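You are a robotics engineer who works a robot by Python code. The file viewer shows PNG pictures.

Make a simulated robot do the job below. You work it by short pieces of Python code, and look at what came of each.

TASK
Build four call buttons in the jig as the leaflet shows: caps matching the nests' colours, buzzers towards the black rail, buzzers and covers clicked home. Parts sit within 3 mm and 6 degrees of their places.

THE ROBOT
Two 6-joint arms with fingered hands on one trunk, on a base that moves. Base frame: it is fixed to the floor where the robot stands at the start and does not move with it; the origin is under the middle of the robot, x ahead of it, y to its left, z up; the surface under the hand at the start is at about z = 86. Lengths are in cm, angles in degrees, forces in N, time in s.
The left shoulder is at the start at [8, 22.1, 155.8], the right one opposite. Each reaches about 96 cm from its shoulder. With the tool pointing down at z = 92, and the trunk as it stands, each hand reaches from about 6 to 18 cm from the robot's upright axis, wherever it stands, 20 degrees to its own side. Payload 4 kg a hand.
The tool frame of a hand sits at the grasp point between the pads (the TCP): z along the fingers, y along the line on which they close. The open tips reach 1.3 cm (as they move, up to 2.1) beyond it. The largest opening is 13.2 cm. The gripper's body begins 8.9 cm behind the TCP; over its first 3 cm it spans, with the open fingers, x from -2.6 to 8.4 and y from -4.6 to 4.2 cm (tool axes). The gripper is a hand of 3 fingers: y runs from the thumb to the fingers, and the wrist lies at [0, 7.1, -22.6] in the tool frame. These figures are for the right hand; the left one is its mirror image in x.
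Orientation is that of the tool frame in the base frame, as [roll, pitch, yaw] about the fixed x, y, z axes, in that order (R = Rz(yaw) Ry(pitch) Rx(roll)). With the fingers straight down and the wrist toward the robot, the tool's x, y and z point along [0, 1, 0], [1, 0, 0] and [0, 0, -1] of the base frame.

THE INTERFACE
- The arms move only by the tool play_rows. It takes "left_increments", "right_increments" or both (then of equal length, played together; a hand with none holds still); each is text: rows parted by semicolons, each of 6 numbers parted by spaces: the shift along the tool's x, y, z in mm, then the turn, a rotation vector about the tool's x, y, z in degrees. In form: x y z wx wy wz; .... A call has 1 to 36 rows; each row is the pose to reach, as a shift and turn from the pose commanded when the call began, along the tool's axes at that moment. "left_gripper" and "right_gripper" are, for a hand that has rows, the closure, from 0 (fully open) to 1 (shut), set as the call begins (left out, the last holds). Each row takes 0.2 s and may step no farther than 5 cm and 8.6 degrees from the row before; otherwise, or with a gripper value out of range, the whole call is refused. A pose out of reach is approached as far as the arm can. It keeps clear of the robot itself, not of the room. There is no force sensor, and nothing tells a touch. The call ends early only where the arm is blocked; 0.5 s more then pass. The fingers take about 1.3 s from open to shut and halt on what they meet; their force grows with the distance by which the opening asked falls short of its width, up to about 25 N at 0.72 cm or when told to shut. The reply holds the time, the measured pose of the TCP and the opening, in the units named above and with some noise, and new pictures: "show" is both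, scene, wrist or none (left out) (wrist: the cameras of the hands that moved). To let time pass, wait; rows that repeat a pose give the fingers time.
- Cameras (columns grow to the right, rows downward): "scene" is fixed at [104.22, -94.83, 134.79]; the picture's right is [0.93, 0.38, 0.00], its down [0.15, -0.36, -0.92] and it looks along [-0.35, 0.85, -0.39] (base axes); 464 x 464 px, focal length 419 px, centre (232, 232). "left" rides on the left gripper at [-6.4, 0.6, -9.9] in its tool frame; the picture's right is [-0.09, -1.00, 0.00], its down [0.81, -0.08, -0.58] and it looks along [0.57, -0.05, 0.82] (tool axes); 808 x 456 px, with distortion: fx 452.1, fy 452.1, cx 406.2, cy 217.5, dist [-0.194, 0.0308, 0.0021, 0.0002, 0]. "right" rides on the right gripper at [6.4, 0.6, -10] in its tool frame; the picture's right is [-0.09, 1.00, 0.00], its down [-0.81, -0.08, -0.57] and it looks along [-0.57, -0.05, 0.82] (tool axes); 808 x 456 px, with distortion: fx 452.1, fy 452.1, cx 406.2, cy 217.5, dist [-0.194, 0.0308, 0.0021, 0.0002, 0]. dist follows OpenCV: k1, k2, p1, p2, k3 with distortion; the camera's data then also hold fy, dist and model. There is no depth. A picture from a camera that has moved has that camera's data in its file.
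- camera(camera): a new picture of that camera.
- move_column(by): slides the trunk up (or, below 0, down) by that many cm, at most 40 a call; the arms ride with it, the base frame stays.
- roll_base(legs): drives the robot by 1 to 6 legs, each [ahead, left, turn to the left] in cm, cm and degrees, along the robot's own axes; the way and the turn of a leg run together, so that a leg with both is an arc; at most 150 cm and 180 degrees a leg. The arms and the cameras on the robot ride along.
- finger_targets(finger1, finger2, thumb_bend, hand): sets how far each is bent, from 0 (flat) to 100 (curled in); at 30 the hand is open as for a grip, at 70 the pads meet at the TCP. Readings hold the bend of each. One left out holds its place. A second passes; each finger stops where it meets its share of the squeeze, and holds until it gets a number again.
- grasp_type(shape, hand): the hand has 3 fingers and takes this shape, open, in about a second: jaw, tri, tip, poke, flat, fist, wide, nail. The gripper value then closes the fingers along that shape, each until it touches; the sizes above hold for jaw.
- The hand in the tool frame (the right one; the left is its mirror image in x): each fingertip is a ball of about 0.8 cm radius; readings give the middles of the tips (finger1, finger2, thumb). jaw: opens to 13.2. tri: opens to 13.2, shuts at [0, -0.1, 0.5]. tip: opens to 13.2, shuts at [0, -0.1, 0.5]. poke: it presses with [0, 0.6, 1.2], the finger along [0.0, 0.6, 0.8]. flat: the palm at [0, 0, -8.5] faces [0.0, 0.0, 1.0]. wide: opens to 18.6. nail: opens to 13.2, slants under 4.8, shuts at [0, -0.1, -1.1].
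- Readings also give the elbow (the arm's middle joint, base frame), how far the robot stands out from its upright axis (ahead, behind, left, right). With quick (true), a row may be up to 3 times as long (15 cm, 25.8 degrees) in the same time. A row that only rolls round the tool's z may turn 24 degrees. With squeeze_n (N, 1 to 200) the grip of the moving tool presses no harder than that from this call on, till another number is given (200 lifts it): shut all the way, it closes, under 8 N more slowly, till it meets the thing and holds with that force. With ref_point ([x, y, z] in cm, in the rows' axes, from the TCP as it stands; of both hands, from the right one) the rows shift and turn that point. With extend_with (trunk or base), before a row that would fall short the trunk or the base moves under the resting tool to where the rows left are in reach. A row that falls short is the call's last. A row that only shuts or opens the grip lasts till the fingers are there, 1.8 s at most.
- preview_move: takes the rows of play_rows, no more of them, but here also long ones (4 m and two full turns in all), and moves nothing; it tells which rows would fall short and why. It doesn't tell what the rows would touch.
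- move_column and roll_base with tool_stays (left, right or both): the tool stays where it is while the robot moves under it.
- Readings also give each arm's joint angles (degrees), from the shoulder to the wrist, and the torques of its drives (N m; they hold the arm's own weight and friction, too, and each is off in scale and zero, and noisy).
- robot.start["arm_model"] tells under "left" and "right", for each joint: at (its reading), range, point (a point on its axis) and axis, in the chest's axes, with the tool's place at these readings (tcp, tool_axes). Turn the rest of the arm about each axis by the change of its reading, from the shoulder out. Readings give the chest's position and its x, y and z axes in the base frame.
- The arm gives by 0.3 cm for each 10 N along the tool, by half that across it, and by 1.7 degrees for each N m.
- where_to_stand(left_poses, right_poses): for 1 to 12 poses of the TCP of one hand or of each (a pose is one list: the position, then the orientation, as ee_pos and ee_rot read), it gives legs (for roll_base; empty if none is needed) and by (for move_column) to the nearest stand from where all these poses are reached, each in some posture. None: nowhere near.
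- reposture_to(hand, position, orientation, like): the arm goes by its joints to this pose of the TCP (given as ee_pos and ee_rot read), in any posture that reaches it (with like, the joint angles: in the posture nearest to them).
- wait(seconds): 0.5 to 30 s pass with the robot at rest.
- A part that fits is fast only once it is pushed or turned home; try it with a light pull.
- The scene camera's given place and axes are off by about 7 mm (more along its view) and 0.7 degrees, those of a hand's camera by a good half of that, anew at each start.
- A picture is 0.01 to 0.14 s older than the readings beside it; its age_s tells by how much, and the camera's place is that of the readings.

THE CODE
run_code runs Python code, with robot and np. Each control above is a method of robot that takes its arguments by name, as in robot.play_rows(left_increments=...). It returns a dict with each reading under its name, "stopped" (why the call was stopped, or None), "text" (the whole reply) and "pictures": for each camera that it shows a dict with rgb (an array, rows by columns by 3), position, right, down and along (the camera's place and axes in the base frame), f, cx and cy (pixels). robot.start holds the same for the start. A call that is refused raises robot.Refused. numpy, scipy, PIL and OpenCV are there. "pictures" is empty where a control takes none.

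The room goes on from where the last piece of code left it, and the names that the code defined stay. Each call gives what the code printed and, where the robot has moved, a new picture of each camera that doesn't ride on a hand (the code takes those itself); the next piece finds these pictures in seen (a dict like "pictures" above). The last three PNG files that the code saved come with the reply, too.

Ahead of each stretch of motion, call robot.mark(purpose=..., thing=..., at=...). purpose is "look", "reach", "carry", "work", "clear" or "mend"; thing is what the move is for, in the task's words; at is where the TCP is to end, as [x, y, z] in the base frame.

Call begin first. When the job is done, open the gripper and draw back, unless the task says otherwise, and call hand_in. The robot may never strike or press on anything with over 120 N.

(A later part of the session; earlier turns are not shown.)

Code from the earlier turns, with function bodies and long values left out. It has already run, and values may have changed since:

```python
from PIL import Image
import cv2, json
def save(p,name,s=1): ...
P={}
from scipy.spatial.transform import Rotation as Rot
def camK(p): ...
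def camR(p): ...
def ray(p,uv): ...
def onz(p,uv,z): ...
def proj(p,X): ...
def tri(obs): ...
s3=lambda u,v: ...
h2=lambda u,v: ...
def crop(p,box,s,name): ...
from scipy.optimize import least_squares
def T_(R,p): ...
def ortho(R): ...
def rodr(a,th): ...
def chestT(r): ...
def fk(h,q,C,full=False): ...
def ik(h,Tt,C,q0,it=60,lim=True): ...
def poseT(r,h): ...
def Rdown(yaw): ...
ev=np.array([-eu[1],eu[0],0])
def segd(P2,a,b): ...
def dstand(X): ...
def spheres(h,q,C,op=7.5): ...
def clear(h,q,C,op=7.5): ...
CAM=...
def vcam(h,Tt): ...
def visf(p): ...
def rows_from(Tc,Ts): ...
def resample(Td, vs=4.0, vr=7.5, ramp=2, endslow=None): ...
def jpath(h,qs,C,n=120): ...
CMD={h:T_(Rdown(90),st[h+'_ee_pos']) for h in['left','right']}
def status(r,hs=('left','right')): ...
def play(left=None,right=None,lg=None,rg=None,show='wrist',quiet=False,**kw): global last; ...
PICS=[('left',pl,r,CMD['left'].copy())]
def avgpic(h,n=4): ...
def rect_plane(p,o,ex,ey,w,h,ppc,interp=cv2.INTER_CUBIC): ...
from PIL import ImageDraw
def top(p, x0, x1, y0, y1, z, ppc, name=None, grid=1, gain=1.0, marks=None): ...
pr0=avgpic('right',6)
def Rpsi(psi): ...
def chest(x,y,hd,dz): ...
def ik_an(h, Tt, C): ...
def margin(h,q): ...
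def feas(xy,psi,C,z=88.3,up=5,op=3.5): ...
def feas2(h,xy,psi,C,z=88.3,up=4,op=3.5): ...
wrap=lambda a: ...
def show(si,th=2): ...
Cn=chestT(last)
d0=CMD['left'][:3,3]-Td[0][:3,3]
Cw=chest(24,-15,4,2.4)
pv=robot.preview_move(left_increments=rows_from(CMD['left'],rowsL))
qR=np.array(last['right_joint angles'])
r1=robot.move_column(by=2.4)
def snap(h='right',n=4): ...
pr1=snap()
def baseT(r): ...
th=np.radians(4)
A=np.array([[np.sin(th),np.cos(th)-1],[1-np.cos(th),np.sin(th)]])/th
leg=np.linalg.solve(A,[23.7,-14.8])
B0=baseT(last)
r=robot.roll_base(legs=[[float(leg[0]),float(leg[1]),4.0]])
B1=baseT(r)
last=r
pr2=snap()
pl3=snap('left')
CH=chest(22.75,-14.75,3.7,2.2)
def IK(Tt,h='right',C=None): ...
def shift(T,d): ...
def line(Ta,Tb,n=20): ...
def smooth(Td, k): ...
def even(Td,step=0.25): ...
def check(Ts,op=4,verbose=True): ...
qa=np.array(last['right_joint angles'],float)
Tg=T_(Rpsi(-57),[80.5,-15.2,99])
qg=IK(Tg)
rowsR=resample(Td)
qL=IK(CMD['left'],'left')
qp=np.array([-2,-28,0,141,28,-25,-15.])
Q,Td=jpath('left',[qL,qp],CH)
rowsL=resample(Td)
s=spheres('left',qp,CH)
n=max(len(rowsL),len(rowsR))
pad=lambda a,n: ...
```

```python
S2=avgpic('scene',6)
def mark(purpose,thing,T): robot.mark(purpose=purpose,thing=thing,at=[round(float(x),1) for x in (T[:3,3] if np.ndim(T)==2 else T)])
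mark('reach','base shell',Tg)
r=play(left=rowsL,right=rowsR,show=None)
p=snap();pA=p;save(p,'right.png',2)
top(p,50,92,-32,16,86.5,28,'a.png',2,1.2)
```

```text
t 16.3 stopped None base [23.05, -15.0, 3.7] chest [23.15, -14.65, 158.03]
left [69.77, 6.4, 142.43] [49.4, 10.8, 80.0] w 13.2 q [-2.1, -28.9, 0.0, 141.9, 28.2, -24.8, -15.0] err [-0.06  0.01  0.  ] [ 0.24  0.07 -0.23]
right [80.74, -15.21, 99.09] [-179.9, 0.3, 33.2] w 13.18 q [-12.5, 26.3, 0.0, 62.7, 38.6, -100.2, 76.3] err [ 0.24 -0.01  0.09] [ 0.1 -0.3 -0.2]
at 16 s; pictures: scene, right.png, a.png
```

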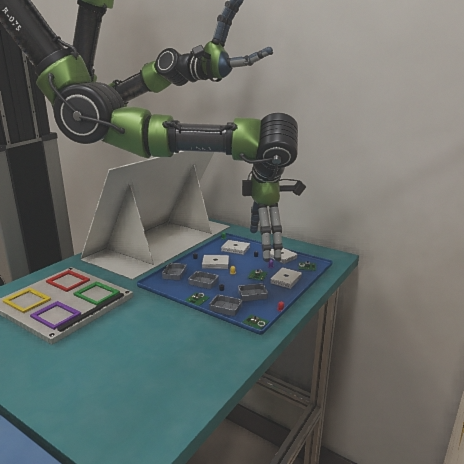

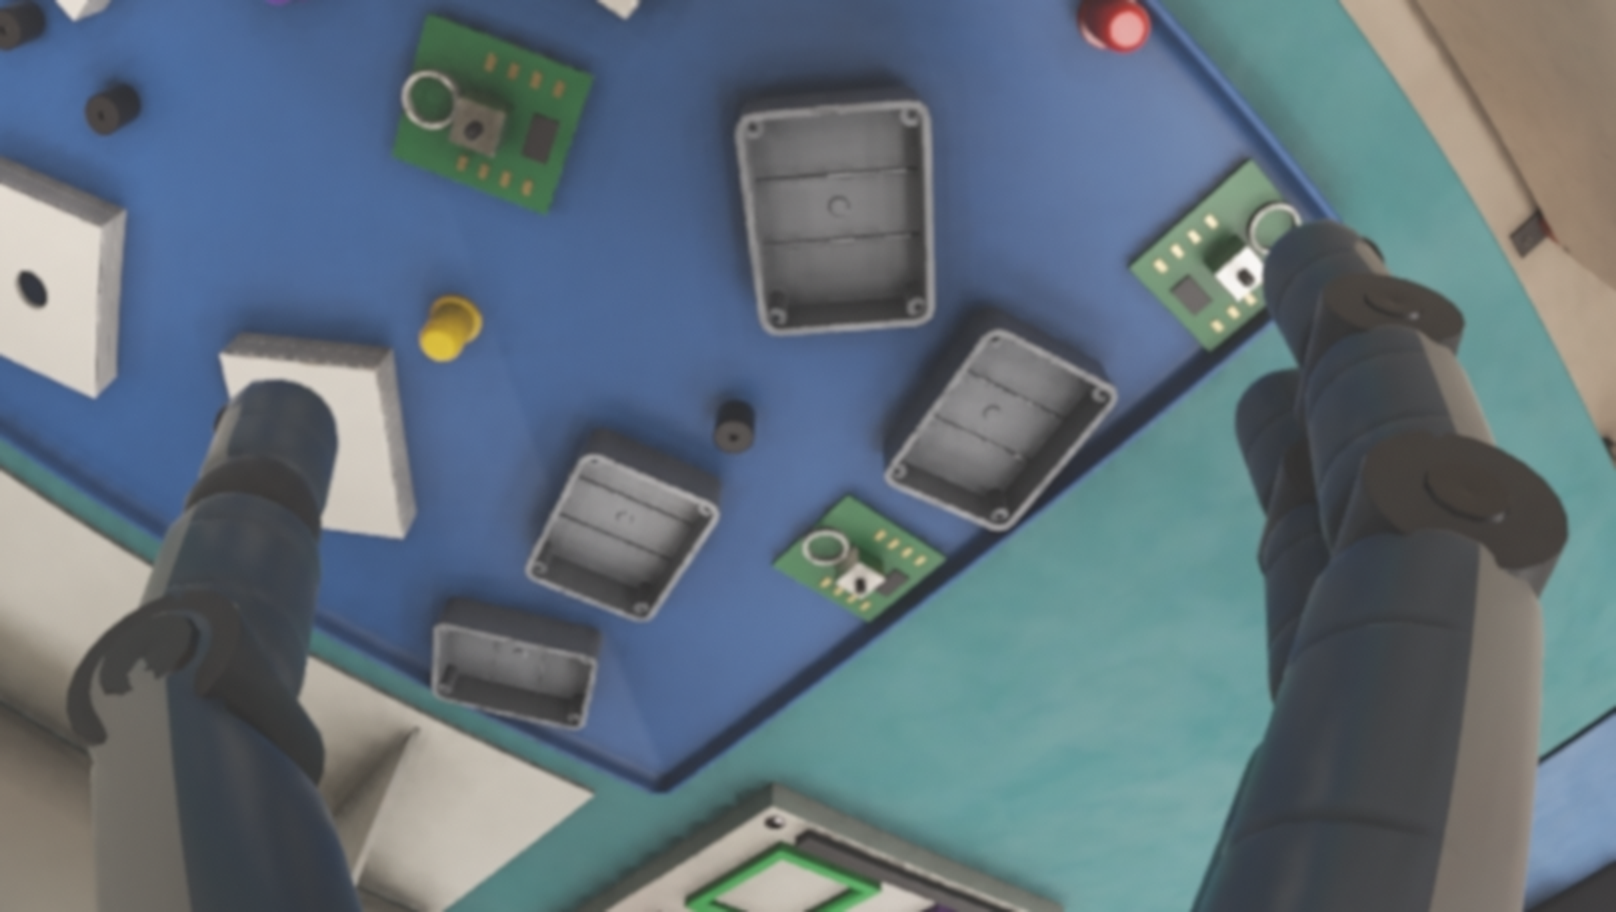

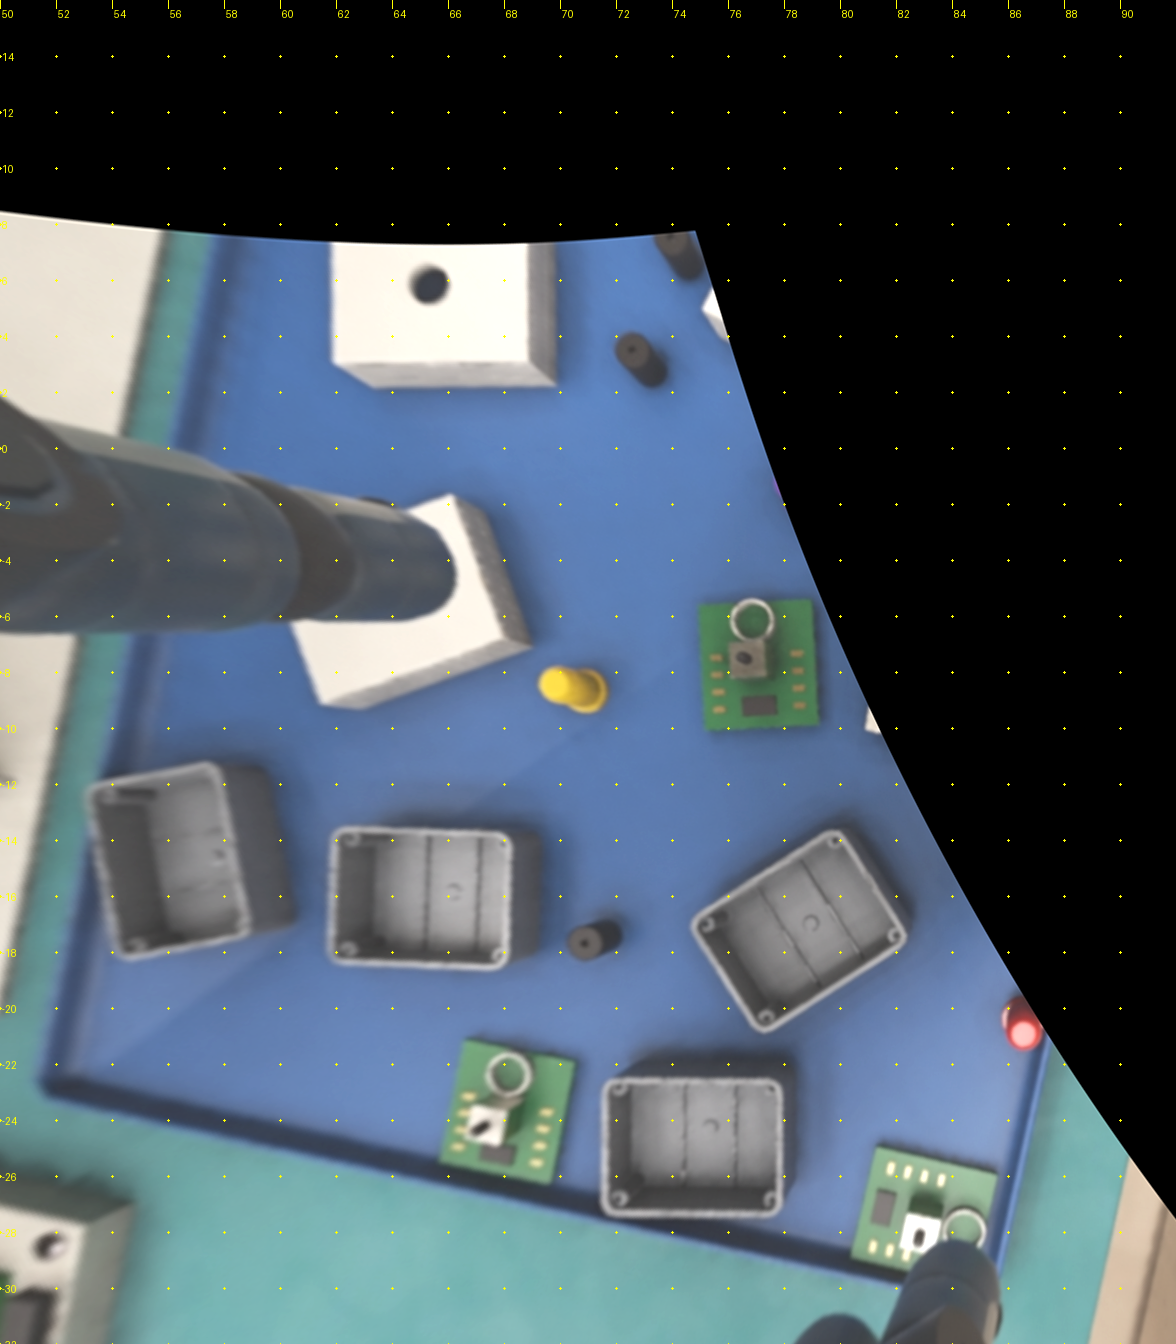

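```python
from scipy.ndimage import map_coordinates,gaussian_filter1d
Kc,Dc=camK(P['right'])
def projc(c):
    x=c[:,0]/c[:,2];y=c[:,1]/c[:,2];r2=x*x+y*y;d=Dc
    k=1+d[0]*r2+d[1]*r2*r2
    return np.c_[Kc[0,0]*(x*k+2*d[2]*x*y+d[3]*(r2+2*x*x))+Kc[0,2]+PP[0],Kc[1,1]*(y*k+d[2]*(r2+2*y*y)+2*d[3]*x*y)+Kc[1,2]+PP[1]]
PP=np.zeros(2)
def xf(T,X): return np.atleast_2d(X)@T[:3,:3].T+T[:3,3]
inv=np.linalg.inv
def dT(v): return T_(Rot.from_rotvec(np.radians(v[3:6])).as_matrix(),v[:3])
def oT(x,y,z,yaw,a=0,b=0): return T_(rodr([0,0,1],np.radians(yaw))@Rot.from_rotvec(np.radians([a,b,0])).as_matrix(),[x,y,z])
CAM0=T_(CAM['right'][:3,:3]@Rot.from_rotvec(np.radians([-0.13,-0.15,-0.07])).as_matrix(),[6.4,0.58,-9.95])
def toolmeas(p):
    A=p['meas'];B=T_(ortho(camR(p)),p['position'])@inv(CAM0)
    return T_(ortho(A[:3,:3]+B[:3,:3]),(A[:3,3]+B[:3,3])/2)
SH=dict(bL=5.85,bW=4.6,bH=1.9, pL=4.45,pW=4.0,pT=0.16, rx=1.4,rr=0.7,rh=0.5, sx=0.0,sw=1.2,sh=1.05,th=1.6,tr=0.2,
        nL=7.4,nW=6.2,nl=6.1,nw=4.9,nH=0.5, cL=6.4,cW=5.2,cH=1.7,cr=0.62, zr=0.6,zH=1.2, kr=0.55,kf=0.72,kH=1.8,kt=0.3)
GR=np.array([.33,.34,.33]);GRN=np.array([-.3,1,-.7])
def rectc(kL,kW,kH,w,pol=1,m=0.45,n=14,ox=None,sides=(0,1,2,3),name=''):
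    out=[]
    for sd in sides:
        def f(s,sd=sd):
            a,b=s[kL]/2,s[kW]/2;t=np.linspace(-1,1,n);o=s[ox] if ox else 0;h=s[kH] if isinstance(kH,str) else kH
            if sd%2==0: sg=1-sd;return np.c_[o+sg*a+0*t,t*(b-m),h+0*t],np.tile([0,1.,0],(n,1)),np.tile([sg,0,0.],(n,1))
            sg=2-sd;return np.c_[o+t*(a-m),sg*b+0*t,h+0*t],np.tile([1.,0,0],(n,1)),np.tile([0,sg,0.],(n,1))
        out.append(dict(f=f,w=w,pol=pol,name=name+str(sd)))
    return out
def circ(kr,kH,w,pol=1,n=28,ox=None,name='',ridge=False,dr=0):
    def f(s):
        t=np.linspace(0,2*np.pi,n,endpoint=False);c,sn=np.cos(t),np.sin(t);h=s[kH] if isinstance(kH,str) else kH;r=s[kr]+dr
        return np.c_[(s[ox] if ox else 0)+r*c,r*sn,h+0*t],np.c_[-sn,c,0*t],np.c_[c,sn,0*t]
    return [dict(f=f,w=w,pol=pol,name=name,ridge=ridge)]
NC={'red':np.array([1,-.5,-.5]),'green':np.array([-.6,1,-.4]),'yellow':np.array([.5,.5,-1]),'purple':np.array([.4,-1,.6])}
MODEL={'base':rectc('bL','bW','bH',GR,name='rim'),
 'pcb':rectc('pL','pW','pT',GRN,m=0.2,name='out')+circ('rr','rh',np.array([.7,.3,0]),ox='rx',ridge=True,name='ring')+rectc('sw','sw','sh',np.array([.7,0,.3]),m=0.2,n=6,ox='sx',name='sw'),
 'cover':rectc('cL','cW','cH',np.array([.6,.4,0]),m=0.25,name='top')+circ('cr','cH',GR,pol=-1,name='hole')}
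def img(p):
    if 'f32' not in p:p['f32']=np.asarray(p['rgb'],np.float32)
    return p['f32']
def measure(p,Tco,curves,R=5,thr=2.0,mask=None,sh=None):
    I=img(p);obs=[];ts=np.arange(-R-3,R+3.01,0.25)
    for c in curves:
        X,Tn,N=c['f'](sh or SH);Xc=xf(Tco,X);uv=projc(Xc);tv=projc(xf(Tco,X+0.01*Tn))-uv;nv=projc(xf(Tco,X+0.01*N))-uv
        tv/=np.linalg.norm(tv,axis=1)[:,None]+1e-12;n=np.c_[-tv[:,1],tv[:,0]];n*=np.sign((n*nv).sum(1))[:,None]
        ok=(uv[:,0]>5)&(uv[:,0]<802)&(uv[:,1]>4)&(uv[:,1]<451)&(Xc[:,2]>2)&(np.hypot(Xc[:,0],Xc[:,1])<1.6*Xc[:,2])
        if 'vis' in c: ok&=c['vis'](X,N,inv(Tco)[:3,3])
        G=I@np.asarray(c['w'],np.float32);idx=[];U=[];NN=[];ST=[]
        for i in np.where(ok)[0]:
            if mask is not None and mask[int(uv[i,1]),int(uv[i,0])]:continue
            pr=0
            for o in(-1,0,1):
                q=uv[i]+ts[:,None]*n[i]+o*tv[i];pr=pr+map_coordinates(G,[q[:,1],q[:,0]],order=1,mode='nearest')/3
            g=-gaussian_filter1d(pr,5,order=2)*16*2 if c.get('ridge') else -gaussian_filter1d(pr,2.5,order=1)*4
            g=g*c['pol'] if c['pol'] else np.abs(g)
            gi=np.where(np.abs(ts)<=R,g,-1e9);k=gi.argmax()
            if g[k]<thr or abs(ts[k])>=R-0.01:continue
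            d=ts[k]+0.25*0.5*(g[k-1]-g[k+1])/(g[k-1]-2*g[k]+g[k+1]-1e-12)
            idx.append(i);U.append(uv[i]+d*n[i]);NN.append(n[i]);ST.append(g[k])
        if idx:obs.append(dict(c=c,idx=np.array(idx),uv=np.array(U),n=np.array(NN),st=np.array(ST)))
    return obs
def resid(obs,Tco,sh=None):
    if not obs:return np.zeros(0)
    return np.concatenate([((projc(xf(Tco,o['c']['f'](sh or SH)[0][o['idx']]))-o['uv'])*o['n']).sum(1)*o['c'].get('wt',1) for o in obs])
def fit(p,Twc,curves,x0,free=(0,1,3),Rs=(9,5,3,2),mask=None,thr=2.0,prior=None):
    x=np.array(list(x0)+[0]*(6-len(x0)),float);free=list(free);Tcw=inv(Twc);xi=x.copy()
    for R in Rs:
        obs=measure(p,Tcw@oT(*x),curves,R,thr,mask)
        def f(v):
            y=x.copy();y[free]=v;return np.r_[resid(obs,Tcw@oT(*y)),(v-xi[free])*(1e-3 if prior is None else np.array(prior))]
        s=least_squares(f,x[free],loss='cauchy' if R<4 else 'soft_l1',f_scale=max(0.4,R/5));x[free]=s.x
    e=resid(obs,Tcw@oT(*x))
    return x,obs,(len(e),round(float(np.median(np.abs(e))),2),round(float((np.abs(e)<1).mean()),2))
def overlay(p,items,name,box=None,s=4,pad=25,gain=1.0):
    # items: (Tco,curves,obs)
    pts=[projc(xf(T,c['f'](SH)[0])) for T,cs,o in items for c in cs]
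    if box is None:
        a=np.concatenate(pts);box=(int(max(0,a[:,0].min()-pad)),int(max(0,a[:,1].min()-pad)),int(min(808,a[:,0].max()+pad)),int(min(456,a[:,1].max()+pad)))
    if s is None:s=max(1,int(min(1500/(box[2]-box[0]),1100/(box[3]-box[1]))))
    im=Image.fromarray(np.clip(img(p)*gain,0,255).astype(np.uint8)).crop(box);im=im.resize((im.width*s,im.height*s),Image.BICUBIC);d=ImageDraw.Draw(im)
    g=lambda u:((u[0]-box[0]+.5)*s-.5,(u[1]-box[1]+.5)*s-.5)
    for a in pts:
        for u in a:x,y=g(u);d.ellipse([x-1.5,y-1.5,x+1.5,y+1.5],fill=(255,0,0))
    for T,cs,obs in items:
        for o in obs or []:
            for u in o['uv']:x,y=g(u);d.ellipse([x-1,y-1,x+1,y+1],fill=(0,255,255))
    if name:im.save(name)
    return im
X=CAM0.copy()
ZT=86.3
Twc=toolmeas(pA)@X;items=[];OBJ={}
for k,x0 in [('B1',(58.1,-14.8,ZT,102)),('B2',(66.6,-15.7,ZT,-1)),('B3',(75.5,-23.9,ZT,0)),('B4',(79.1,-16.8,ZT,33))]:
    x,obs,q_=fit(pA,Twc,MODEL['base'],x0,free=(0,1,2,3));print(k,x,q_);items.append((inv(Twc)@oT(*x),MODEL['base'],obs));OBJ[k]=x
for k,x0 in [('P1',(68.2,-23.6,ZT,79)),('P2',(83,-27.5,ZT,-12)),('P3',(77.1,-7.7,ZT,92))]:
    x,obs,q_=fit(pA,Twc,MODEL['pcb'],x0,free=(0,1,2,3));print(k,x,q_);items.append((inv(Twc)@oT(*x),MODEL['pcb'],obs));OBJ[k]=x
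overlay(pA,items,'a.png',box=(180,0,680,380),s=3)
```

```text
B1 [ 59.08 -14.46  86.83 100.83   0.     0.  ] (56, 0.13, 1.0)
B2 [ 66.82 -15.71  86.35  -1.93   0.     0.  ] (56, 0.17, 0.75)
B3 [ 75.91 -23.72  86.72  -0.26   0.     0.  ] (56, 0.19, 0.75)
B4 [ 79.3  -16.67  86.66  32.77   0.     0.  ] (56, 0.22, 0.75)
P1 [ 68.63 -23.35  86.79  78.79   0.     0.  ] (108, 0.17, 0.93)
P2 [ 83.19 -26.96  86.82 -13.07   0.     0.  ] (87, 0.24, 0.89)
P3 [77.32 -7.74 86.7  93.02  0.    0.  ] (106, 0.18, 0.93)
at 16 s; pictures: a.png
```

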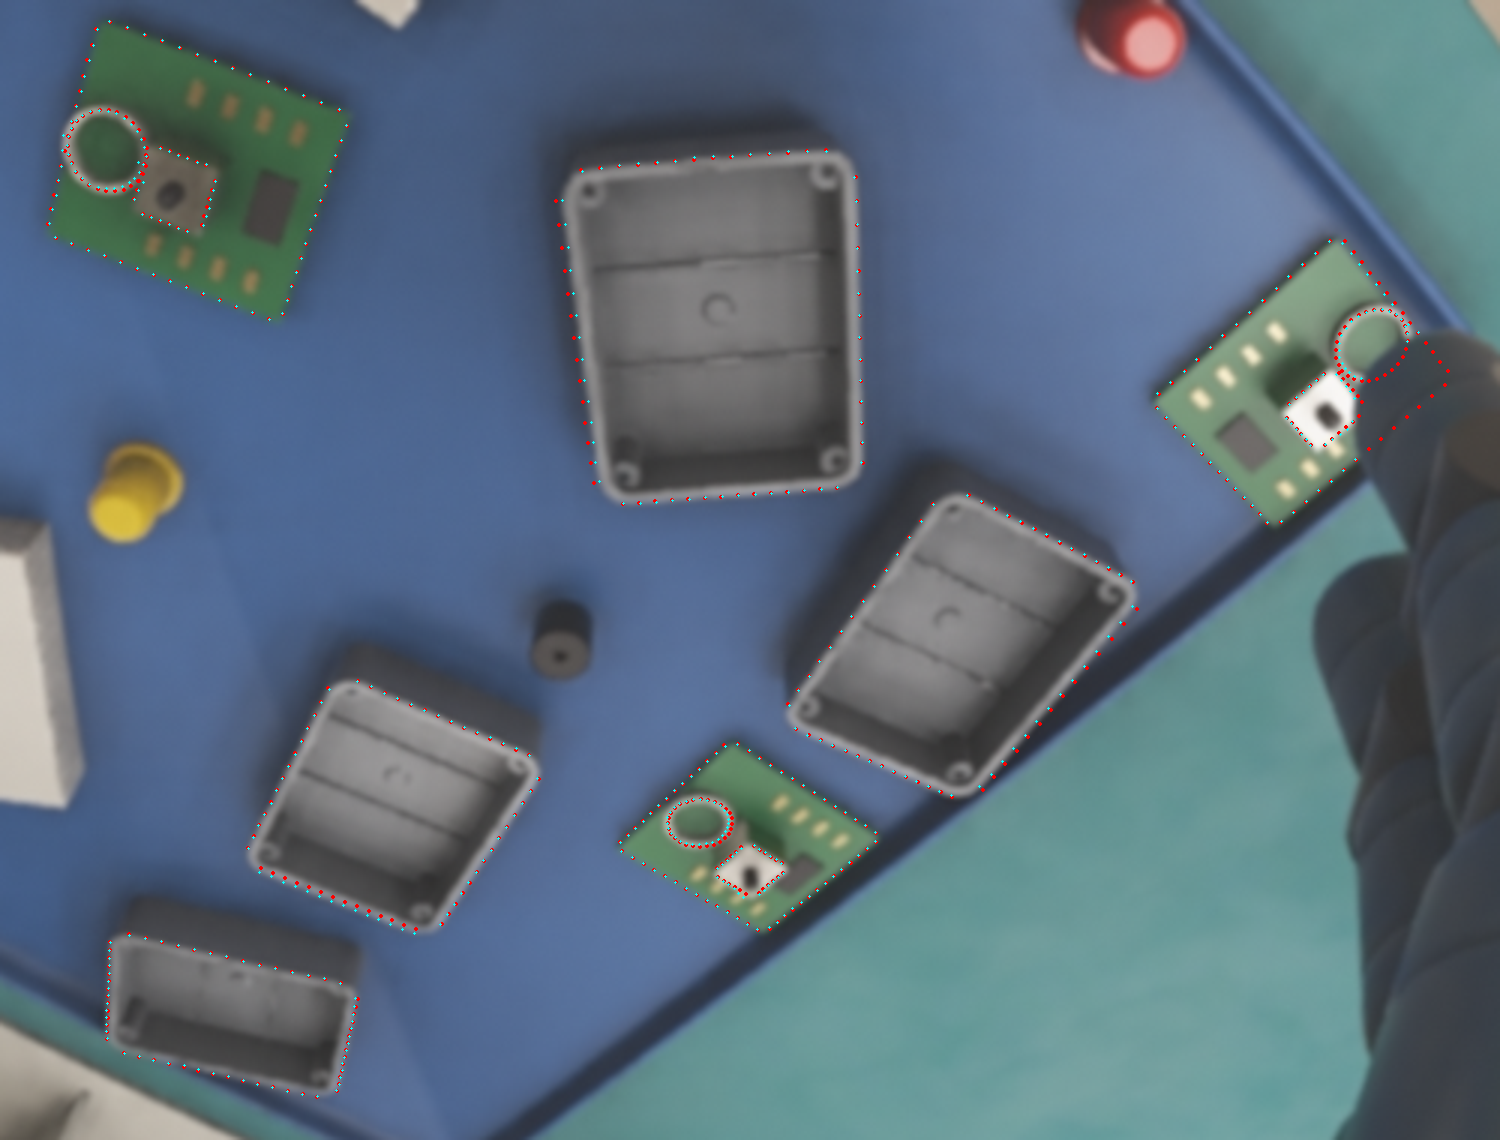

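```python
def ballc(cen,r=0.8,n=40):
    # silhouette of a ball, given in the tool frame
    o=X[:3,3];d=np.array(cen)-o;D=np.linalg.norm(d);d/=D;a=np.cross(d,[0,1,0]);a/=np.linalg.norm(a);b=np.cross(d,a)
    t=np.linspace(0,2*np.pi,n,endpoint=False);N=np.cos(t)[:,None]*a+np.sin(t)[:,None]*b;Tn=-np.sin(t)[:,None]*a+np.cos(t)[:,None]*b
    Xp=np.array(cen)-d*r*r/D+N*r*np.sqrt(1-r*r/D/D)
    return [dict(f=lambda s:(Xp,Tn,N),w=GR,pol=0,name='ball')]
tips=last['right_fingertips']
a=overlay(pr2,[(inv(X),ballc(tips[0]),None),(inv(X),ballc(tips[1]),None)],None,box=(590,90,800,290),s=5,gain=1.5)
b=overlay(pr2,[(inv(X),ballc(tips[2]),None)],None,box=(40,170,200,370),s=5,gain=1.5)
def hcat(ims,name):
    W=sum(i.width for i in ims);H=max(i.height for i in ims);o=Image.new('RGB',(W,H));x=0
    for i in ims:o.paste(i,(x,0));x+=i.width
    if name:o.save(name)
    return o
hcat([b,a],'a.png')
KIND={'B':'base','P':'pcb','C':'cover'}
VIEWS={};OBSV=[]
def addobs(p,k,x0=None,mask=None,free=(0,1,2,3),curves=None,Rs=(9,5,3,2),thr=2.0):
    Twc=VIEWS.get(p['id'],{}).get('T',toolmeas(p))@X
    cs=curves or MODEL[KIND.get(k[0],k)]
    x,obs,q_=fit(p,Twc,cs,OBJ[k] if x0 is None else x0,free=free,mask=mask,Rs=Rs,thr=thr)
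    VIEWS.setdefault(p['id'],dict(p=p,T0=toolmeas(p),T=toolmeas(p)))
    OBSV[:]=[o for o in OBSV if not(o[0]==p['id'] and o[1]==k)];OBSV.append((p['id'],k,obs));OBJ.setdefault(k,x)
    return x,(inv(Twc)@oT(*x),cs,obs),q_
def fmask(p,grow=0):
    # capsules along the fingers, from tips to the palm
    m=np.zeros((456,808),np.uint8);tp=np.array(p['r']['right_fingertips'])
    for i,t in enumerate(tp):
        root=np.array([[1.3,3.0,-8.5],[-1.3,3.0,-8.5],[0,-3.0,-8.5]][i]);sg=np.sign(root[1])
        Lk=np.linalg.norm(t-root);bul=np.sqrt(max(0,(10.6/2)**2-(Lk/2)**2))*0.75
        nrm=np.cross(t-root,[1,0,0]);nrm*=sg*np.sign(nrm[1])/np.linalg.norm(nrm)
        for s in np.linspace(0,0.8,30):
            c=xf(inv(X),t+(root-t)*s+nrm*bul*np.sin(np.pi*s))[0]
            if c[2]<1.5 or np.hypot(c[0],c[1])>1.6*c[2]:continue
            u=projc(c[None])[0];cv2.circle(m,(int(u[0]),int(u[1])),int((0.88+min(s*2,0.45))*452/np.linalg.norm(c)*1.05+grow),1,-1)
    return m
M0=np.zeros((456,808),np.uint8)
cv2.fillPoly(M0,[np.array([(660,105),(690,118),(735,150),(790,255),(765,456),(595,456),(625,280),(612,195),(640,180),(626,130)]),np.array([(135,185),(172,205),(165,380),(185,456),(42,456),(30,345),(70,295),(105,200)])],1)
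pr0['id']=1;pr0['meas']=poseT(PICS[1][2],'right');pr0['r']=PICS[1][2]
its=[]
for p_,ks in[(pr0,['P1','B3']),(pr1,['P1','B3']),(pA,['B1','B2','B3','B4','P1','P2','P3'])]:
    it=[]
    for k in ks:
        x,item,q_=addobs(p_,k,mask=M0,Rs=(14,9,5,3,2));print(p_['id'],k,x,q_);it.append(item)
    its.append(overlay(p_,it,None,s=3))
hcat(its[:2],'b.png')
def BA(shape=(),sig_e=0.45,fixX=False,views=None,verbose=True,zsig=0.05):
    global X
    obsl=[o for o in OBSV if views is None or o[0] in views]
    vs=sorted({o[0] for o in obsl});ks=sorted({o[1] for o in obsl});shape=list(shape)
    X0=X.copy();v0=[VIEWS[v]['T'].copy() for v in vs]
    x0=np.r_[np.zeros(6+6*len(vs)),np.concatenate([OBJ[k][:4] for k in ks]),[SH[s] for s in shape],ZT];shp0=np.array([SH[s] for s in shape])
    def un(x):
        Xn=X0@dT(x[:6]);V={v:v0[i]@dT(x[6+6*i:12+6*i]) for i,v in enumerate(vs)};b=6+6*len(vs)
        O={k:x[b+4*i:b+4*i+4] for i,k in enumerate(ks)};s=dict(SH);s.update(zip(shape,x[b+4*len(ks):-1]));return Xn,V,O,s,x[-1]
    def lg(D):return np.r_[D[:3,3],np.degrees(Rot.from_matrix(D[:3,:3]).as_rotvec())]
    def f(x):
        Xn,V,O,s,zt=un(x);r=[]
        for v,k,obs in obsl:
            e=resid(obs,inv(V[v]@Xn)@oT(*O[k]),s);e=np.sign(e)*np.sqrt(np.log1p((e/0.6)**2))*0.6;r.append(e/sig_e*0.6)
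        for v in vs:r.append(lg(inv(VIEWS[v]['T0'])@V[v])/np.array([.08,.08,.08,.1,.1,.1]))
        r.append(lg(inv(XP)@Xn)/(XS if not fixX else 1e-3))
        r.append([(O[k][2]-zt)/zsig for k in ks if len(k)==2]);r.append((np.array([s[k] for k in shape])-shp0)/0.3);r.append([(zt-86.4)/0.5])
        return np.concatenate(r)
    s_=least_squares(f,x0,method='lm',max_nfev=len(x0)*25);Xn,V,O,s,zt=un(s_.x)
    cov=np.sqrt(np.diag(np.linalg.inv(s_.jac.T@s_.jac)))
    X=Xn;SH.update(s);globals()['ZT']=zt
    for v in vs:VIEWS[v]['T']=V[v]
    for k in ks:OBJ[k]=np.r_[O[k],0,0]
    if verbose:
        print('cost',2*s_.cost,len(s_.fun),'X pos',Xn[:3,3],'dX',lg(inv(CAM0)@Xn),'sd',cov[:6],'ZT %.2f +- %.2f'%(zt,cov[-1]))
        print({k:(round(float(s[k]),3),round(float(c),3)) for k,c in zip(shape,cov[-1-len(shape):-1])})
        for v in vs:print(' view',v,lg(inv(VIEWS[v]['T0'])@V[v]),'vs cmd',lg(inv(VIEWS[v]['p'].get('cmd',V[v]))@V[v]))
        for k in ks:print(' ',k,OBJ[k][:4])
XP=CAM0.copy();XS=np.array([.3,.3,.3,.35,.35,.35])
BA(['bL','bW','bH','pL','pW','rx','rr','rh','sx','sw','sh'])
```

```text
1 P1 [ 68.39 -23.94  86.68  78.6    0.     0.  ] (97, 0.3, 0.92)
1 B3 [ 76.55 -24.52  86.17  -0.21   0.     0.  ] (23, 0.05, 0.96)
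2 P1 [ 68.3  -23.86  86.7   78.63   0.     0.  ] (107, 0.21, 0.93)
2 B3 [ 79.7  -25.97  81.75  -0.22   0.     0.  ] (38, 0.06, 0.97)
5 B1 [ 59.08 -14.46  86.83 100.83   0.     0.  ] (56, 0.13, 1.0)
5 B2 [ 66.82 -15.71  86.35  -1.93   0.     0.  ] (56, 0.17, 0.75)
5 B3 [ 75.91 -23.72  86.72  -0.26   0.     0.  ] (56, 0.19, 0.75)
5 B4 [ 79.3  -16.67  86.66  32.77   0.     0.  ] (56, 0.22, 0.75)
5 P1 [ 68.63 -23.35  86.79  78.79   0.     0.  ] (108, 0.17, 0.93)
5 P2 [ 83.19 -26.96  86.82 -13.09   0.     0.  ] (82, 0.23, 0.88)
5 P3 [77.32 -7.74 86.7  93.02  0.    0.  ] (106, 0.18, 0.93)
cost 156.32983660334475 828 X pos [ 6.56  0.91 -9.95] dX [ 0.31 -0.15 -0.11  0.23  0.22 -0.13] sd [0.21 0.22 0.27 0.15 0.21 0.27] ZT 86.41 +- 0.30
{'bL': (5.778, 0.057), 'bW': (4.435, 0.044), 'bH': (2.413, 0.066), 'pL': (4.48, 0.045), 'pW': (4.064, 0.04), 'rx': (1.477, 0.016), 'rr': (0.684, 0.008), 'rh': (0.518, 0.013), 'sx': (-0.008, 0.008), 'sw': (1.2, 0.015), 'sh': (1.098, 0.016)}
 view 1 [ 0.07 -0.05  0.01 -0.04  0.01  0.02] vs cmd [-0.  0. -0.  0. -0. -0.]
 view 2 [-0.04  0.05  0.    0.04 -0.07 -0.15] vs cmd [ 0.06 -0.08  0.03  0.18 -0.05 -0.15]
 view 5 [-0.02  0.02 -0.01 -0.    0.08  0.11] vs cmd [ 0.07  0.19 -0.19  0.06 -0.19 -0.05]
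  B1 [ 59.84 -14.7   86.43 101.03]
  B2 [ 67.8  -15.85  86.42  -1.83]
  B3 [ 76.46 -23.81  86.38   0.02]
  B4 [ 79.84 -16.88  86.41  32.89]
  P1 [ 68.86 -23.74  86.41  78.89]
  P2 [ 83.57 -27.43  86.41 -12.91]
  P3 [77.63 -7.93 86.38 93.17]
at 16 s; pictures: a.png, b.png
```

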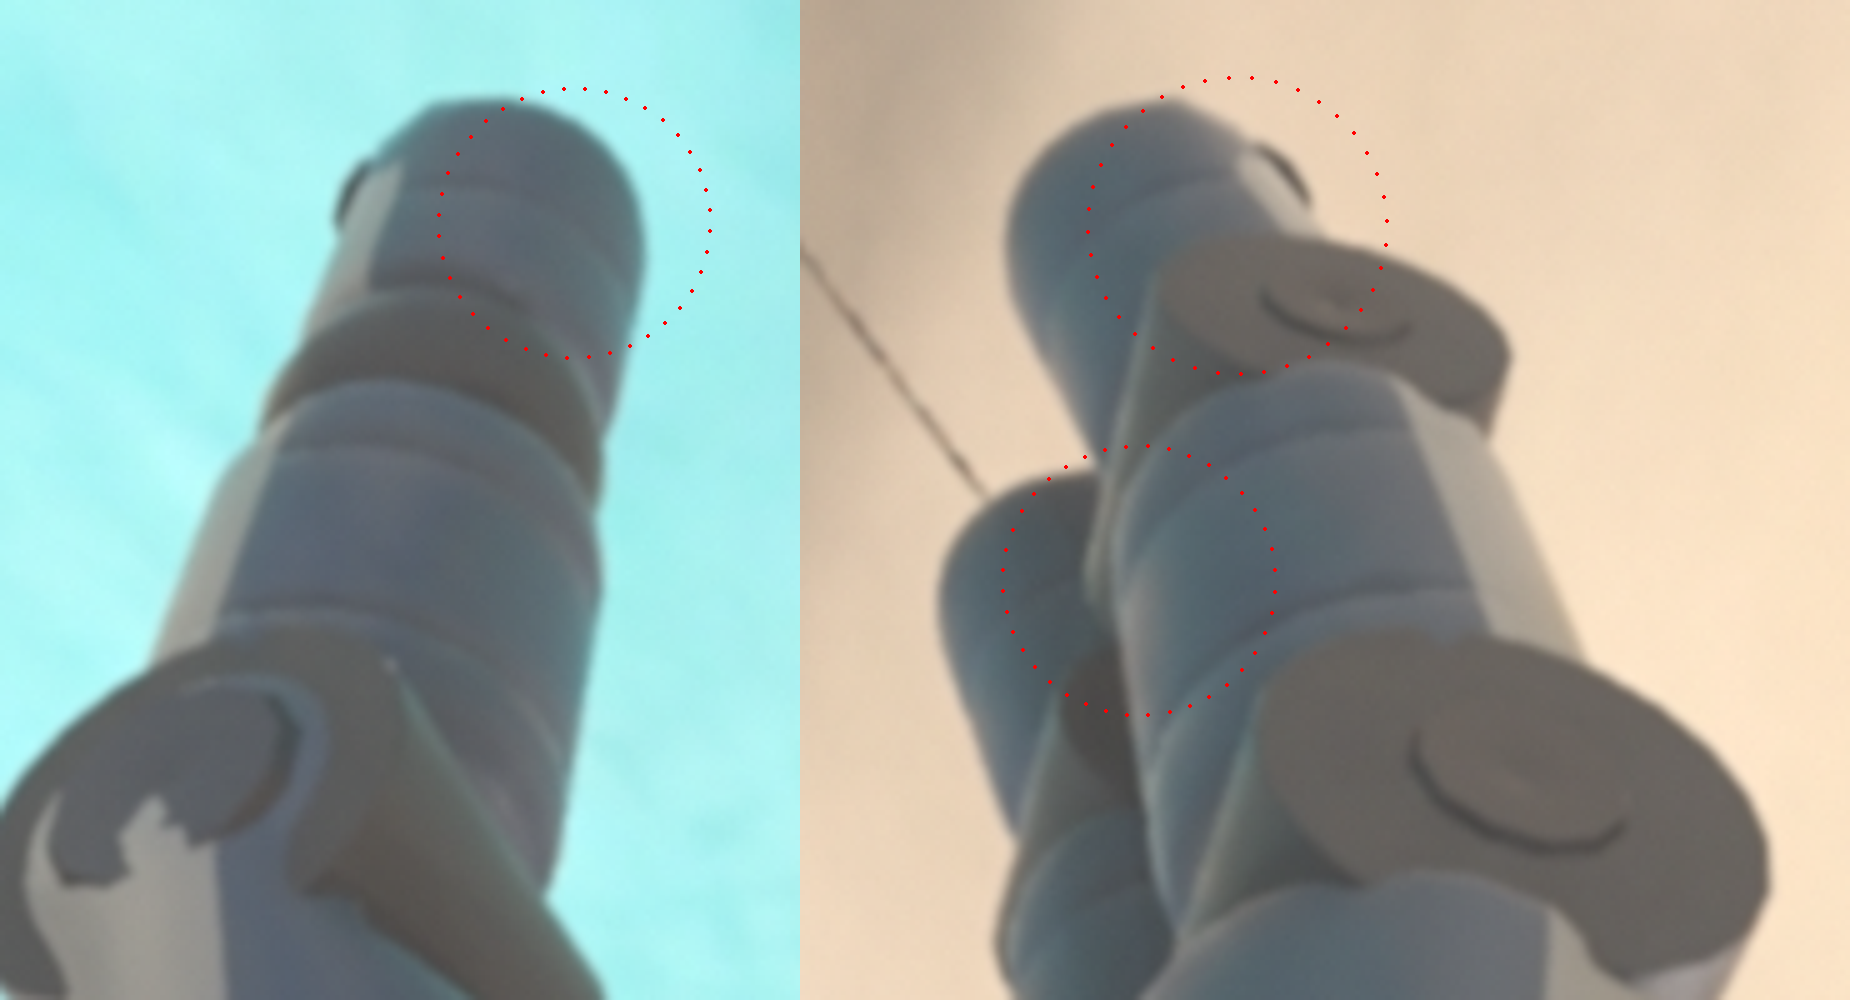

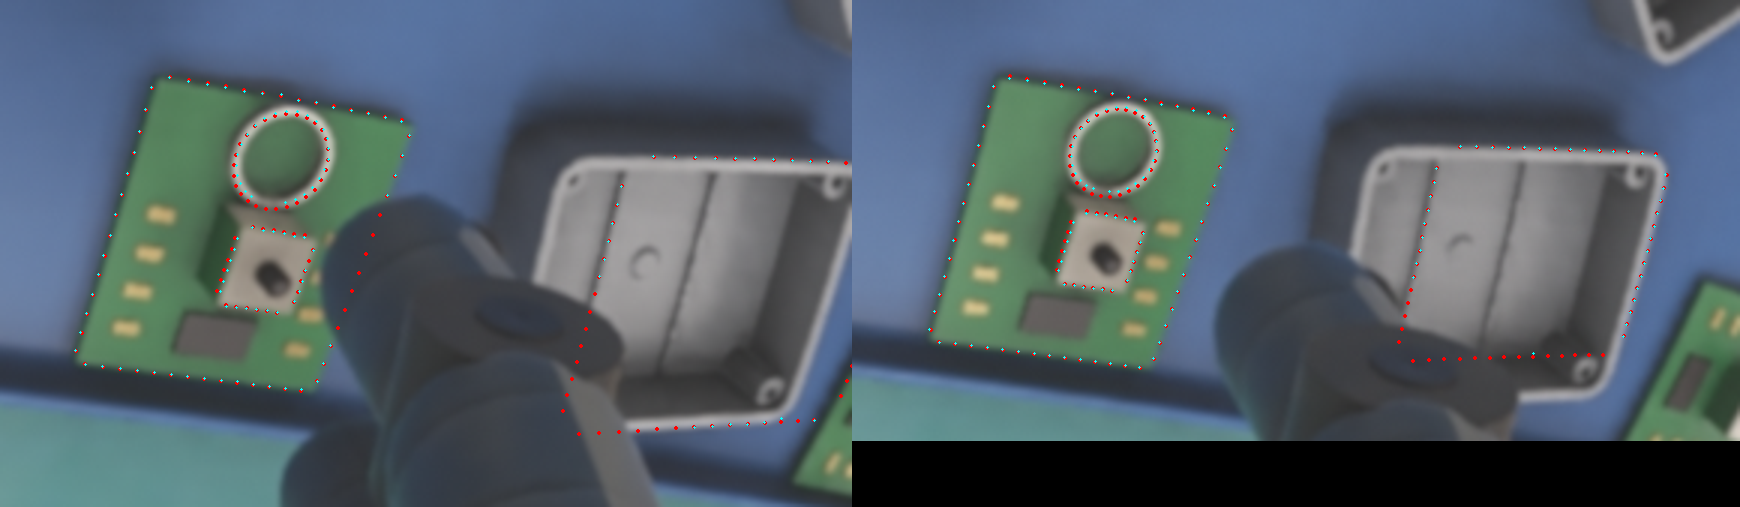

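```python
SH['tipr']=0.8
def tipc(cen,a0,a1,n=14,w=GR):
    cen=np.array(cen,float);o=X[:3,3].copy();d=cen-o;D=np.linalg.norm(d);d/=D
    a=np.array([0,-np.sign(cen[1]),0.]);a-=d*(a@d);a/=np.linalg.norm(a);b=np.cross(d,a);b*=np.sign(b[2])
    t=np.radians(np.linspace(a0,a1,n));N=np.cos(t)[:,None]*a+np.sin(t)[:,None]*b;Tn=-np.sin(t)[:,None]*a+np.cos(t)[:,None]*b
    return [dict(f=lambda s:(cen-d*s['tipr']**2/D+N*s['tipr']*np.sqrt(1-s['tipr']**2/D/D),Tn,N),w=w,pol=0,name='tip')]
X=CAM0@dT(np.array([0.4,0,0,0,0,0]))
tipn=[[1.2,7.4,0.48],[-1.2,7.38,0.52],[0,-7.52,0.39]]
cs=tipc(tipn[0],-5,80)+tipc(tipn[1],-5,75)+tipc(tipn[2],-5,80)
TIPO=[measure(pr2,inv(X),cs,R=7,thr=2)]
print([len(o['idx']) for o in TIPO[0]],resid(TIPO[0],inv(X)))
import inspect
def BA(shape=(),sig_e=0.45,fixX=False,views=None,verbose=True,zsig=0.05):
    global X
    obsl=[o for o in OBSV if views is None or o[0] in views]
    vs=sorted({o[0] for o in obsl});ks=sorted({o[1] for o in obsl});shape=list(shape)
    X0=X.copy();v0=[VIEWS[v]['T'].copy() for v in vs]
    x0=np.r_[np.zeros(6+6*len(vs)),np.concatenate([OBJ[k][:4] for k in ks]),[SH[s] for s in shape],ZT];shp0=np.array([SH[s] for s in shape])
    def un(x):
        Xn=X0@dT(x[:6]);V={v:v0[i]@dT(x[6+6*i:12+6*i]) for i,v in enumerate(vs)};b=6+6*len(vs)
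        O={k:x[b+4*i:b+4*i+4] for i,k in enumerate(ks)};s=dict(SH);s.update(zip(shape,x[b+4*len(ks):-1]));return Xn,V,O,s,x[-1]
    def f(x):
        Xn,V,O,s,zt=un(x);r=[]
        for v,k,obs in obsl:
            e=resid(obs,inv(V[v]@Xn)@oT(*O[k]),s);e=np.sign(e)*np.sqrt(np.log1p((e/0.6)**2))*0.6;r.append(e/sig_e*0.6)
        for obs in TIPO:r.append(resid(obs,inv(Xn),s)/5.0)
        for v in vs:r.append(lg(inv(VIEWS[v]['T0'])@V[v])/np.array([.08,.08,.08,.1,.1,.1]))
        r.append(lg(inv(XP)@Xn)/(XS if not fixX else 1e-3))
        r.append([(O[k][2]-zt)/zsig for k in ks if len(k)==2]);r.append((np.array([s[k] for k in shape])-shp0)/0.3);r.append([(zt-86.4)/0.5])
        return np.concatenate(r)
    s_=least_squares(f,x0,method='lm',max_nfev=len(x0)*25);Xn,V,O,s,zt=un(s_.x)
    cov=np.sqrt(np.diag(np.linalg.inv(s_.jac.T@s_.jac)))
    X=Xn;SH.update(s);globals()['ZT']=zt
    for v in vs:VIEWS[v]['T']=V[v]
    for k in ks:OBJ[k]=np.r_[O[k],0,0]
    if verbose:
        print('cost %.0f'%(2*s_.cost),len(s_.fun),'X pos',Xn[:3,3],'dX',lg(inv(CAM0)@Xn),'sd',cov[:6],'ZT %.2f +- %.2f'%(zt,cov[-1]))
        print({k:(round(float(s[k]),3),round(float(c),3)) for k,c in zip(shape,cov[-1-len(shape):-1])})
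        for v in vs:print(' view',v,lg(inv(VIEWS[v]['T0'])@V[v]),'vs cmd (world)',V[v][:3,3]-VIEWS[v]['p']['cmd'][:3,3],lg(inv(VIEWS[v]['p']['cmd'])@V[v])[3:])
        for k in ks:print(' ',k,OBJ[k][:4])
def lg(D):return np.r_[D[:3,3],np.degrees(Rot.from_matrix(D[:3,:3]).as_rotvec())]
pr0['cmd']=PICS[1][3]
OBSV[:]=[o for o in OBSV if not(o[1]=='B3' and o[0]<5)]
SH['bH']=2.3
BA(['bL','bW','bH','pL','pW','rx','rr','rh','sx','sw','sh'])
its=[]
for p_,ks in[(pr0,['P1','B3']),(pr1,['P1','B3']),(pA,['B1','B2','B3','B4','P1','P2','P3'])]:
    it=[]
    for k in ks:
        x,item,q_=addobs(p_,k,mask=M0,Rs=(6,4,3,2),free=(0,1,3));it.append(item)
    its.append(overlay(p_,it,None,s=3))
hcat(its[:2],'b.png')
BA(['bL','bW','bH','pL','pW','rx','rr','rh','sx','sw','sh'])
print(resid(TIPO[0],inv(X)))
```

```text
[14, 14, 14] [-3.22 -2.47 -1.69 -0.83  0.2   1.11  2.    2.99  3.69  4.59  5.16  5.97  6.54  6.74 -2.15 -1.75 -1.19 -0.82 -0.22  0.4   1.05  1.66  2.34  2.99  3.31  3.69  4.07  4.55
  2.23  2.53  2.81  3.08  3.24  3.53  3.58  3.65  3.72  3.61  3.65  3.47  3.14  2.9 ]
cost 53 809 X pos [ 6.45  0.96 -9.91] dX [ 0.38 -0.09 -0.02  0.24  0.23 -0.12] sd [0.05 0.05 0.08 0.15 0.17 0.18] ZT 86.47 +- 0.12
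{'bL': (5.787, 0.085), 'bW': (4.451, 0.066), 'bH': (2.308, 0.283), 'pL': (4.457, 0.022), 'pW': (4.045, 0.02), 'rx': (1.469, 0.01), 'rr': (0.68, 0.005), 'rh': (0.517, 0.013), 'sx': (-0.008, 0.008), 'sw': (1.194, 0.01), 'sh': (1.093, 0.014)}
 view 1 [ 0.04 -0.03  0.03  0.    0.   -0.01] vs cmd (world) [-0.11  0.09 -0.01] [ 0.13 -0.01  0.01]
 view 2 [-0.04  0.04  0.   -0.01 -0.01  0.01] vs cmd (world) [-0.09  0.06 -0.03] [0.13 0.01 0.01]
 view 5 [-0.   -0.   -0.03 -0.    0.03  0.01] vs cmd (world) [ 0.16 -0.09  0.2 ] [ 0.06 -0.24 -0.15]
  B1 [ 59.74 -14.83  86.49 101.12]
  B2 [ 67.72 -15.97  86.47  -1.73]
  B3 [ 76.42 -23.89  86.47  -0.1 ]
  B4 [ 79.77 -16.97  86.45  32.99]
  P1 [ 68.87 -23.81  86.48  78.86]
  P2 [ 83.54 -27.45  86.49 -12.79]
  P3 [77.59 -8.04 86.45 93.26]
cost 86 857 X pos [ 6.45  0.98 -9.91] dX [ 0.39 -0.1  -0.02  0.22  0.21 -0.19] sd [0.05 0.05 0.08 0.15 0.16 0.18] ZT 86.44 +- 0.12
{'bL': (5.799, 0.028), 'bW': (4.447, 0.022), 'bH': (2.285, 0.062), 'pL': (4.46, 0.022), 'pW': (4.047, 0.02), 'rx': (1.472, 0.009), 'rr': (0.681, 0.005), 'rh': (0.517, 0.013), 'sx': (-0.008, 0.008), 'sw': (1.194, 0.01), 'sh': (1.095, 0.014)}
 view 1 [ 0.05 -0.05  0.   -0.03  0.01  0.01] vs cmd (world) [-0.13  0.11  0.01] [ 0.1  -0.01  0.03]
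 view 2 [-0.04  0.05  0.01  0.04 -0.06 -0.1 ] vs cmd (world) [-0.08  0.06 -0.03] [ 0.18 -0.04 -0.1 ]
 view 5 [-0.01  0.01 -0.01 -0.01  0.07  0.08] vs cmd (world) [ 0.17 -0.11  0.19] [ 0.05 -0.2  -0.08]
  B1 [ 59.71 -14.83  86.47 101.12]
  B2 [ 67.7  -15.97  86.45  -1.74]
  B3 [ 76.4  -23.93  86.42   0.15]
  B4 [ 79.77 -16.99  86.43  32.97]
  P1 [ 68.88 -23.81  86.46  78.94]
  P2 [ 83.55 -27.46  86.45 -12.83]
  P3 [77.6  -8.04 86.43 93.25]
[-0.89 -0.84 -0.78 -0.66 -0.36 -0.18  0.    0.3   0.35  0.64  0.64  0.94  1.07  0.9   0.57  0.38  0.33  0.06  0.02 -0.01  0.   -0.03  0.04  0.11 -0.12 -0.26 -0.35 -0.28
  0.96  0.81  0.67  0.54  0.33  0.3   0.08 -0.09 -0.22 -0.47 -0.51 -0.73 -1.04 -1.21]
at 16 s; pictures: b.png
```

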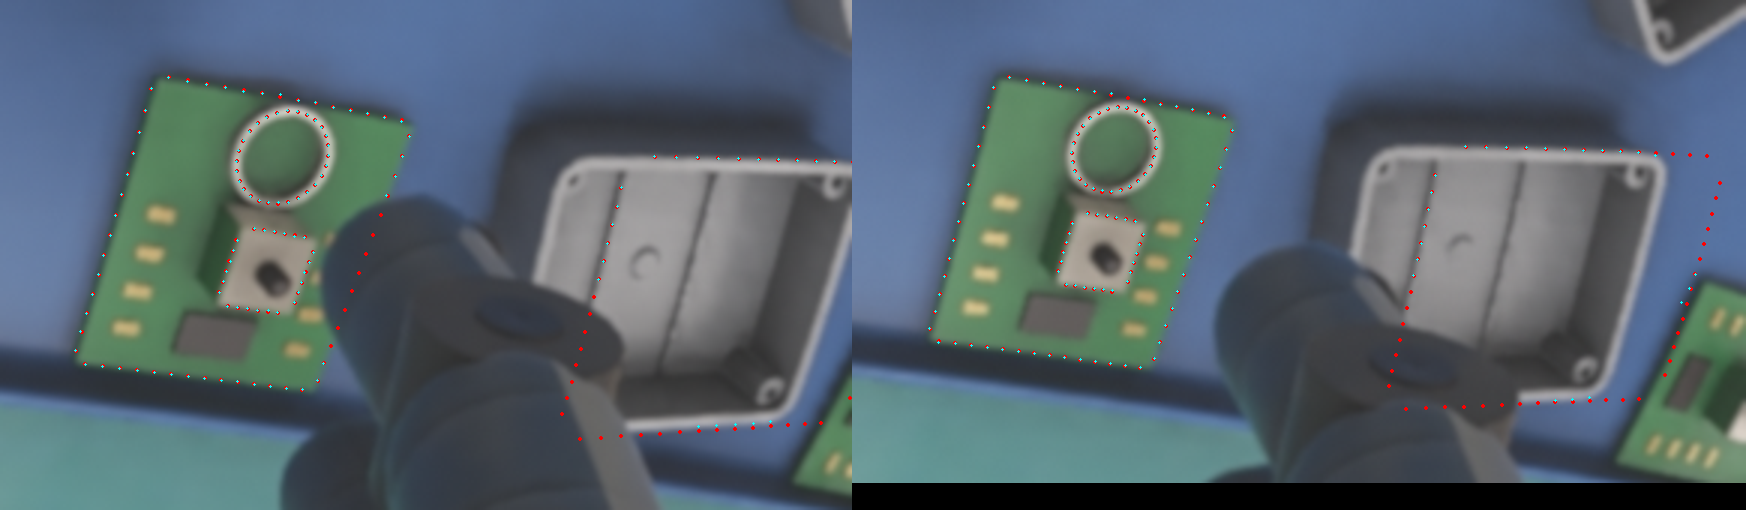

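```python
OBSV[:]=[o for o in OBSV if not(o[1]=='B3' and o[0]<5)]
SH.update(bH=1.6,bL=5.98,bW=4.59)
for k in['B1','B2','B3','B4']:
    c=(VIEWS[5]['T']@X)[:3,3];s=(c[2]-ZT-1.6)/(c[2]-ZT-2.285);OBJ[k][:2]=c[:2]+(OBJ[k][:2]-c[:2])*s
for rep in range(2):
  its=[]
  for p_,ks in[(pr0,['P1','B3']),(pr1,['P1','B3']),(pA,['B1','B2','B3','B4','P1','P2','P3'])]:
    it=[]
    for k in ks:
        x,item,q_=addobs(p_,k,mask=M0,Rs=(7,4,3,2),free=(0,1,3));it.append(item)
    its.append(overlay(p_,it,None,s=3))
  BA(['bL','bW','bH','pL','pW','rx','rr','rh','sx','sw','sh'],verbose=rep==1)
hcat(its[:2],'b.png')
```

```text
cost 55 878 X pos [ 6.46  0.97 -9.9 ] dX [ 0.38 -0.11 -0.02  0.17  0.22 -0.12] sd [0.05 0.05 0.08 0.15 0.15 0.18] ZT 86.48 +- 0.11
{'bL': (6.04, 0.028), 'bW': (4.635, 0.022), 'bH': (1.442, 0.059), 'pL': (4.455, 0.022), 'pW': (4.044, 0.02), 'rx': (1.47, 0.009), 'rr': (0.68, 0.005), 'rh': (0.515, 0.013), 'sx': (-0.007, 0.008), 'sw': (1.193, 0.01), 'sh': (1.091, 0.013)}
 view 1 [ 0.04 -0.04  0.02 -0.01 -0.    0.01] vs cmd (world) [-0.12  0.09  0.  ] [ 0.11 -0.02  0.03]
 view 2 [-0.04  0.04  0.    0.   -0.02  0.01] vs cmd (world) [-0.08  0.06 -0.03] [ 0.14 -0.    0.02]
 view 5 [-0.   -0.   -0.02  0.    0.03 -0.02] vs cmd (world) [ 0.17 -0.09  0.2 ] [ 0.07 -0.23 -0.19]
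  B1 [ 58.57 -14.94  86.5  101.15]
  B2 [ 66.9  -16.12  86.48  -1.69]
  B3 [ 75.98 -24.37  86.47   0.06]
  B4 [ 79.47 -17.17  86.45  33.02]
  P1 [ 68.87 -23.82  86.49  78.87]
  P2 [ 83.54 -27.44  86.49 -12.75]
  P3 [77.58 -8.05 86.46 93.28]
at 16 s; pictures: b.png
```

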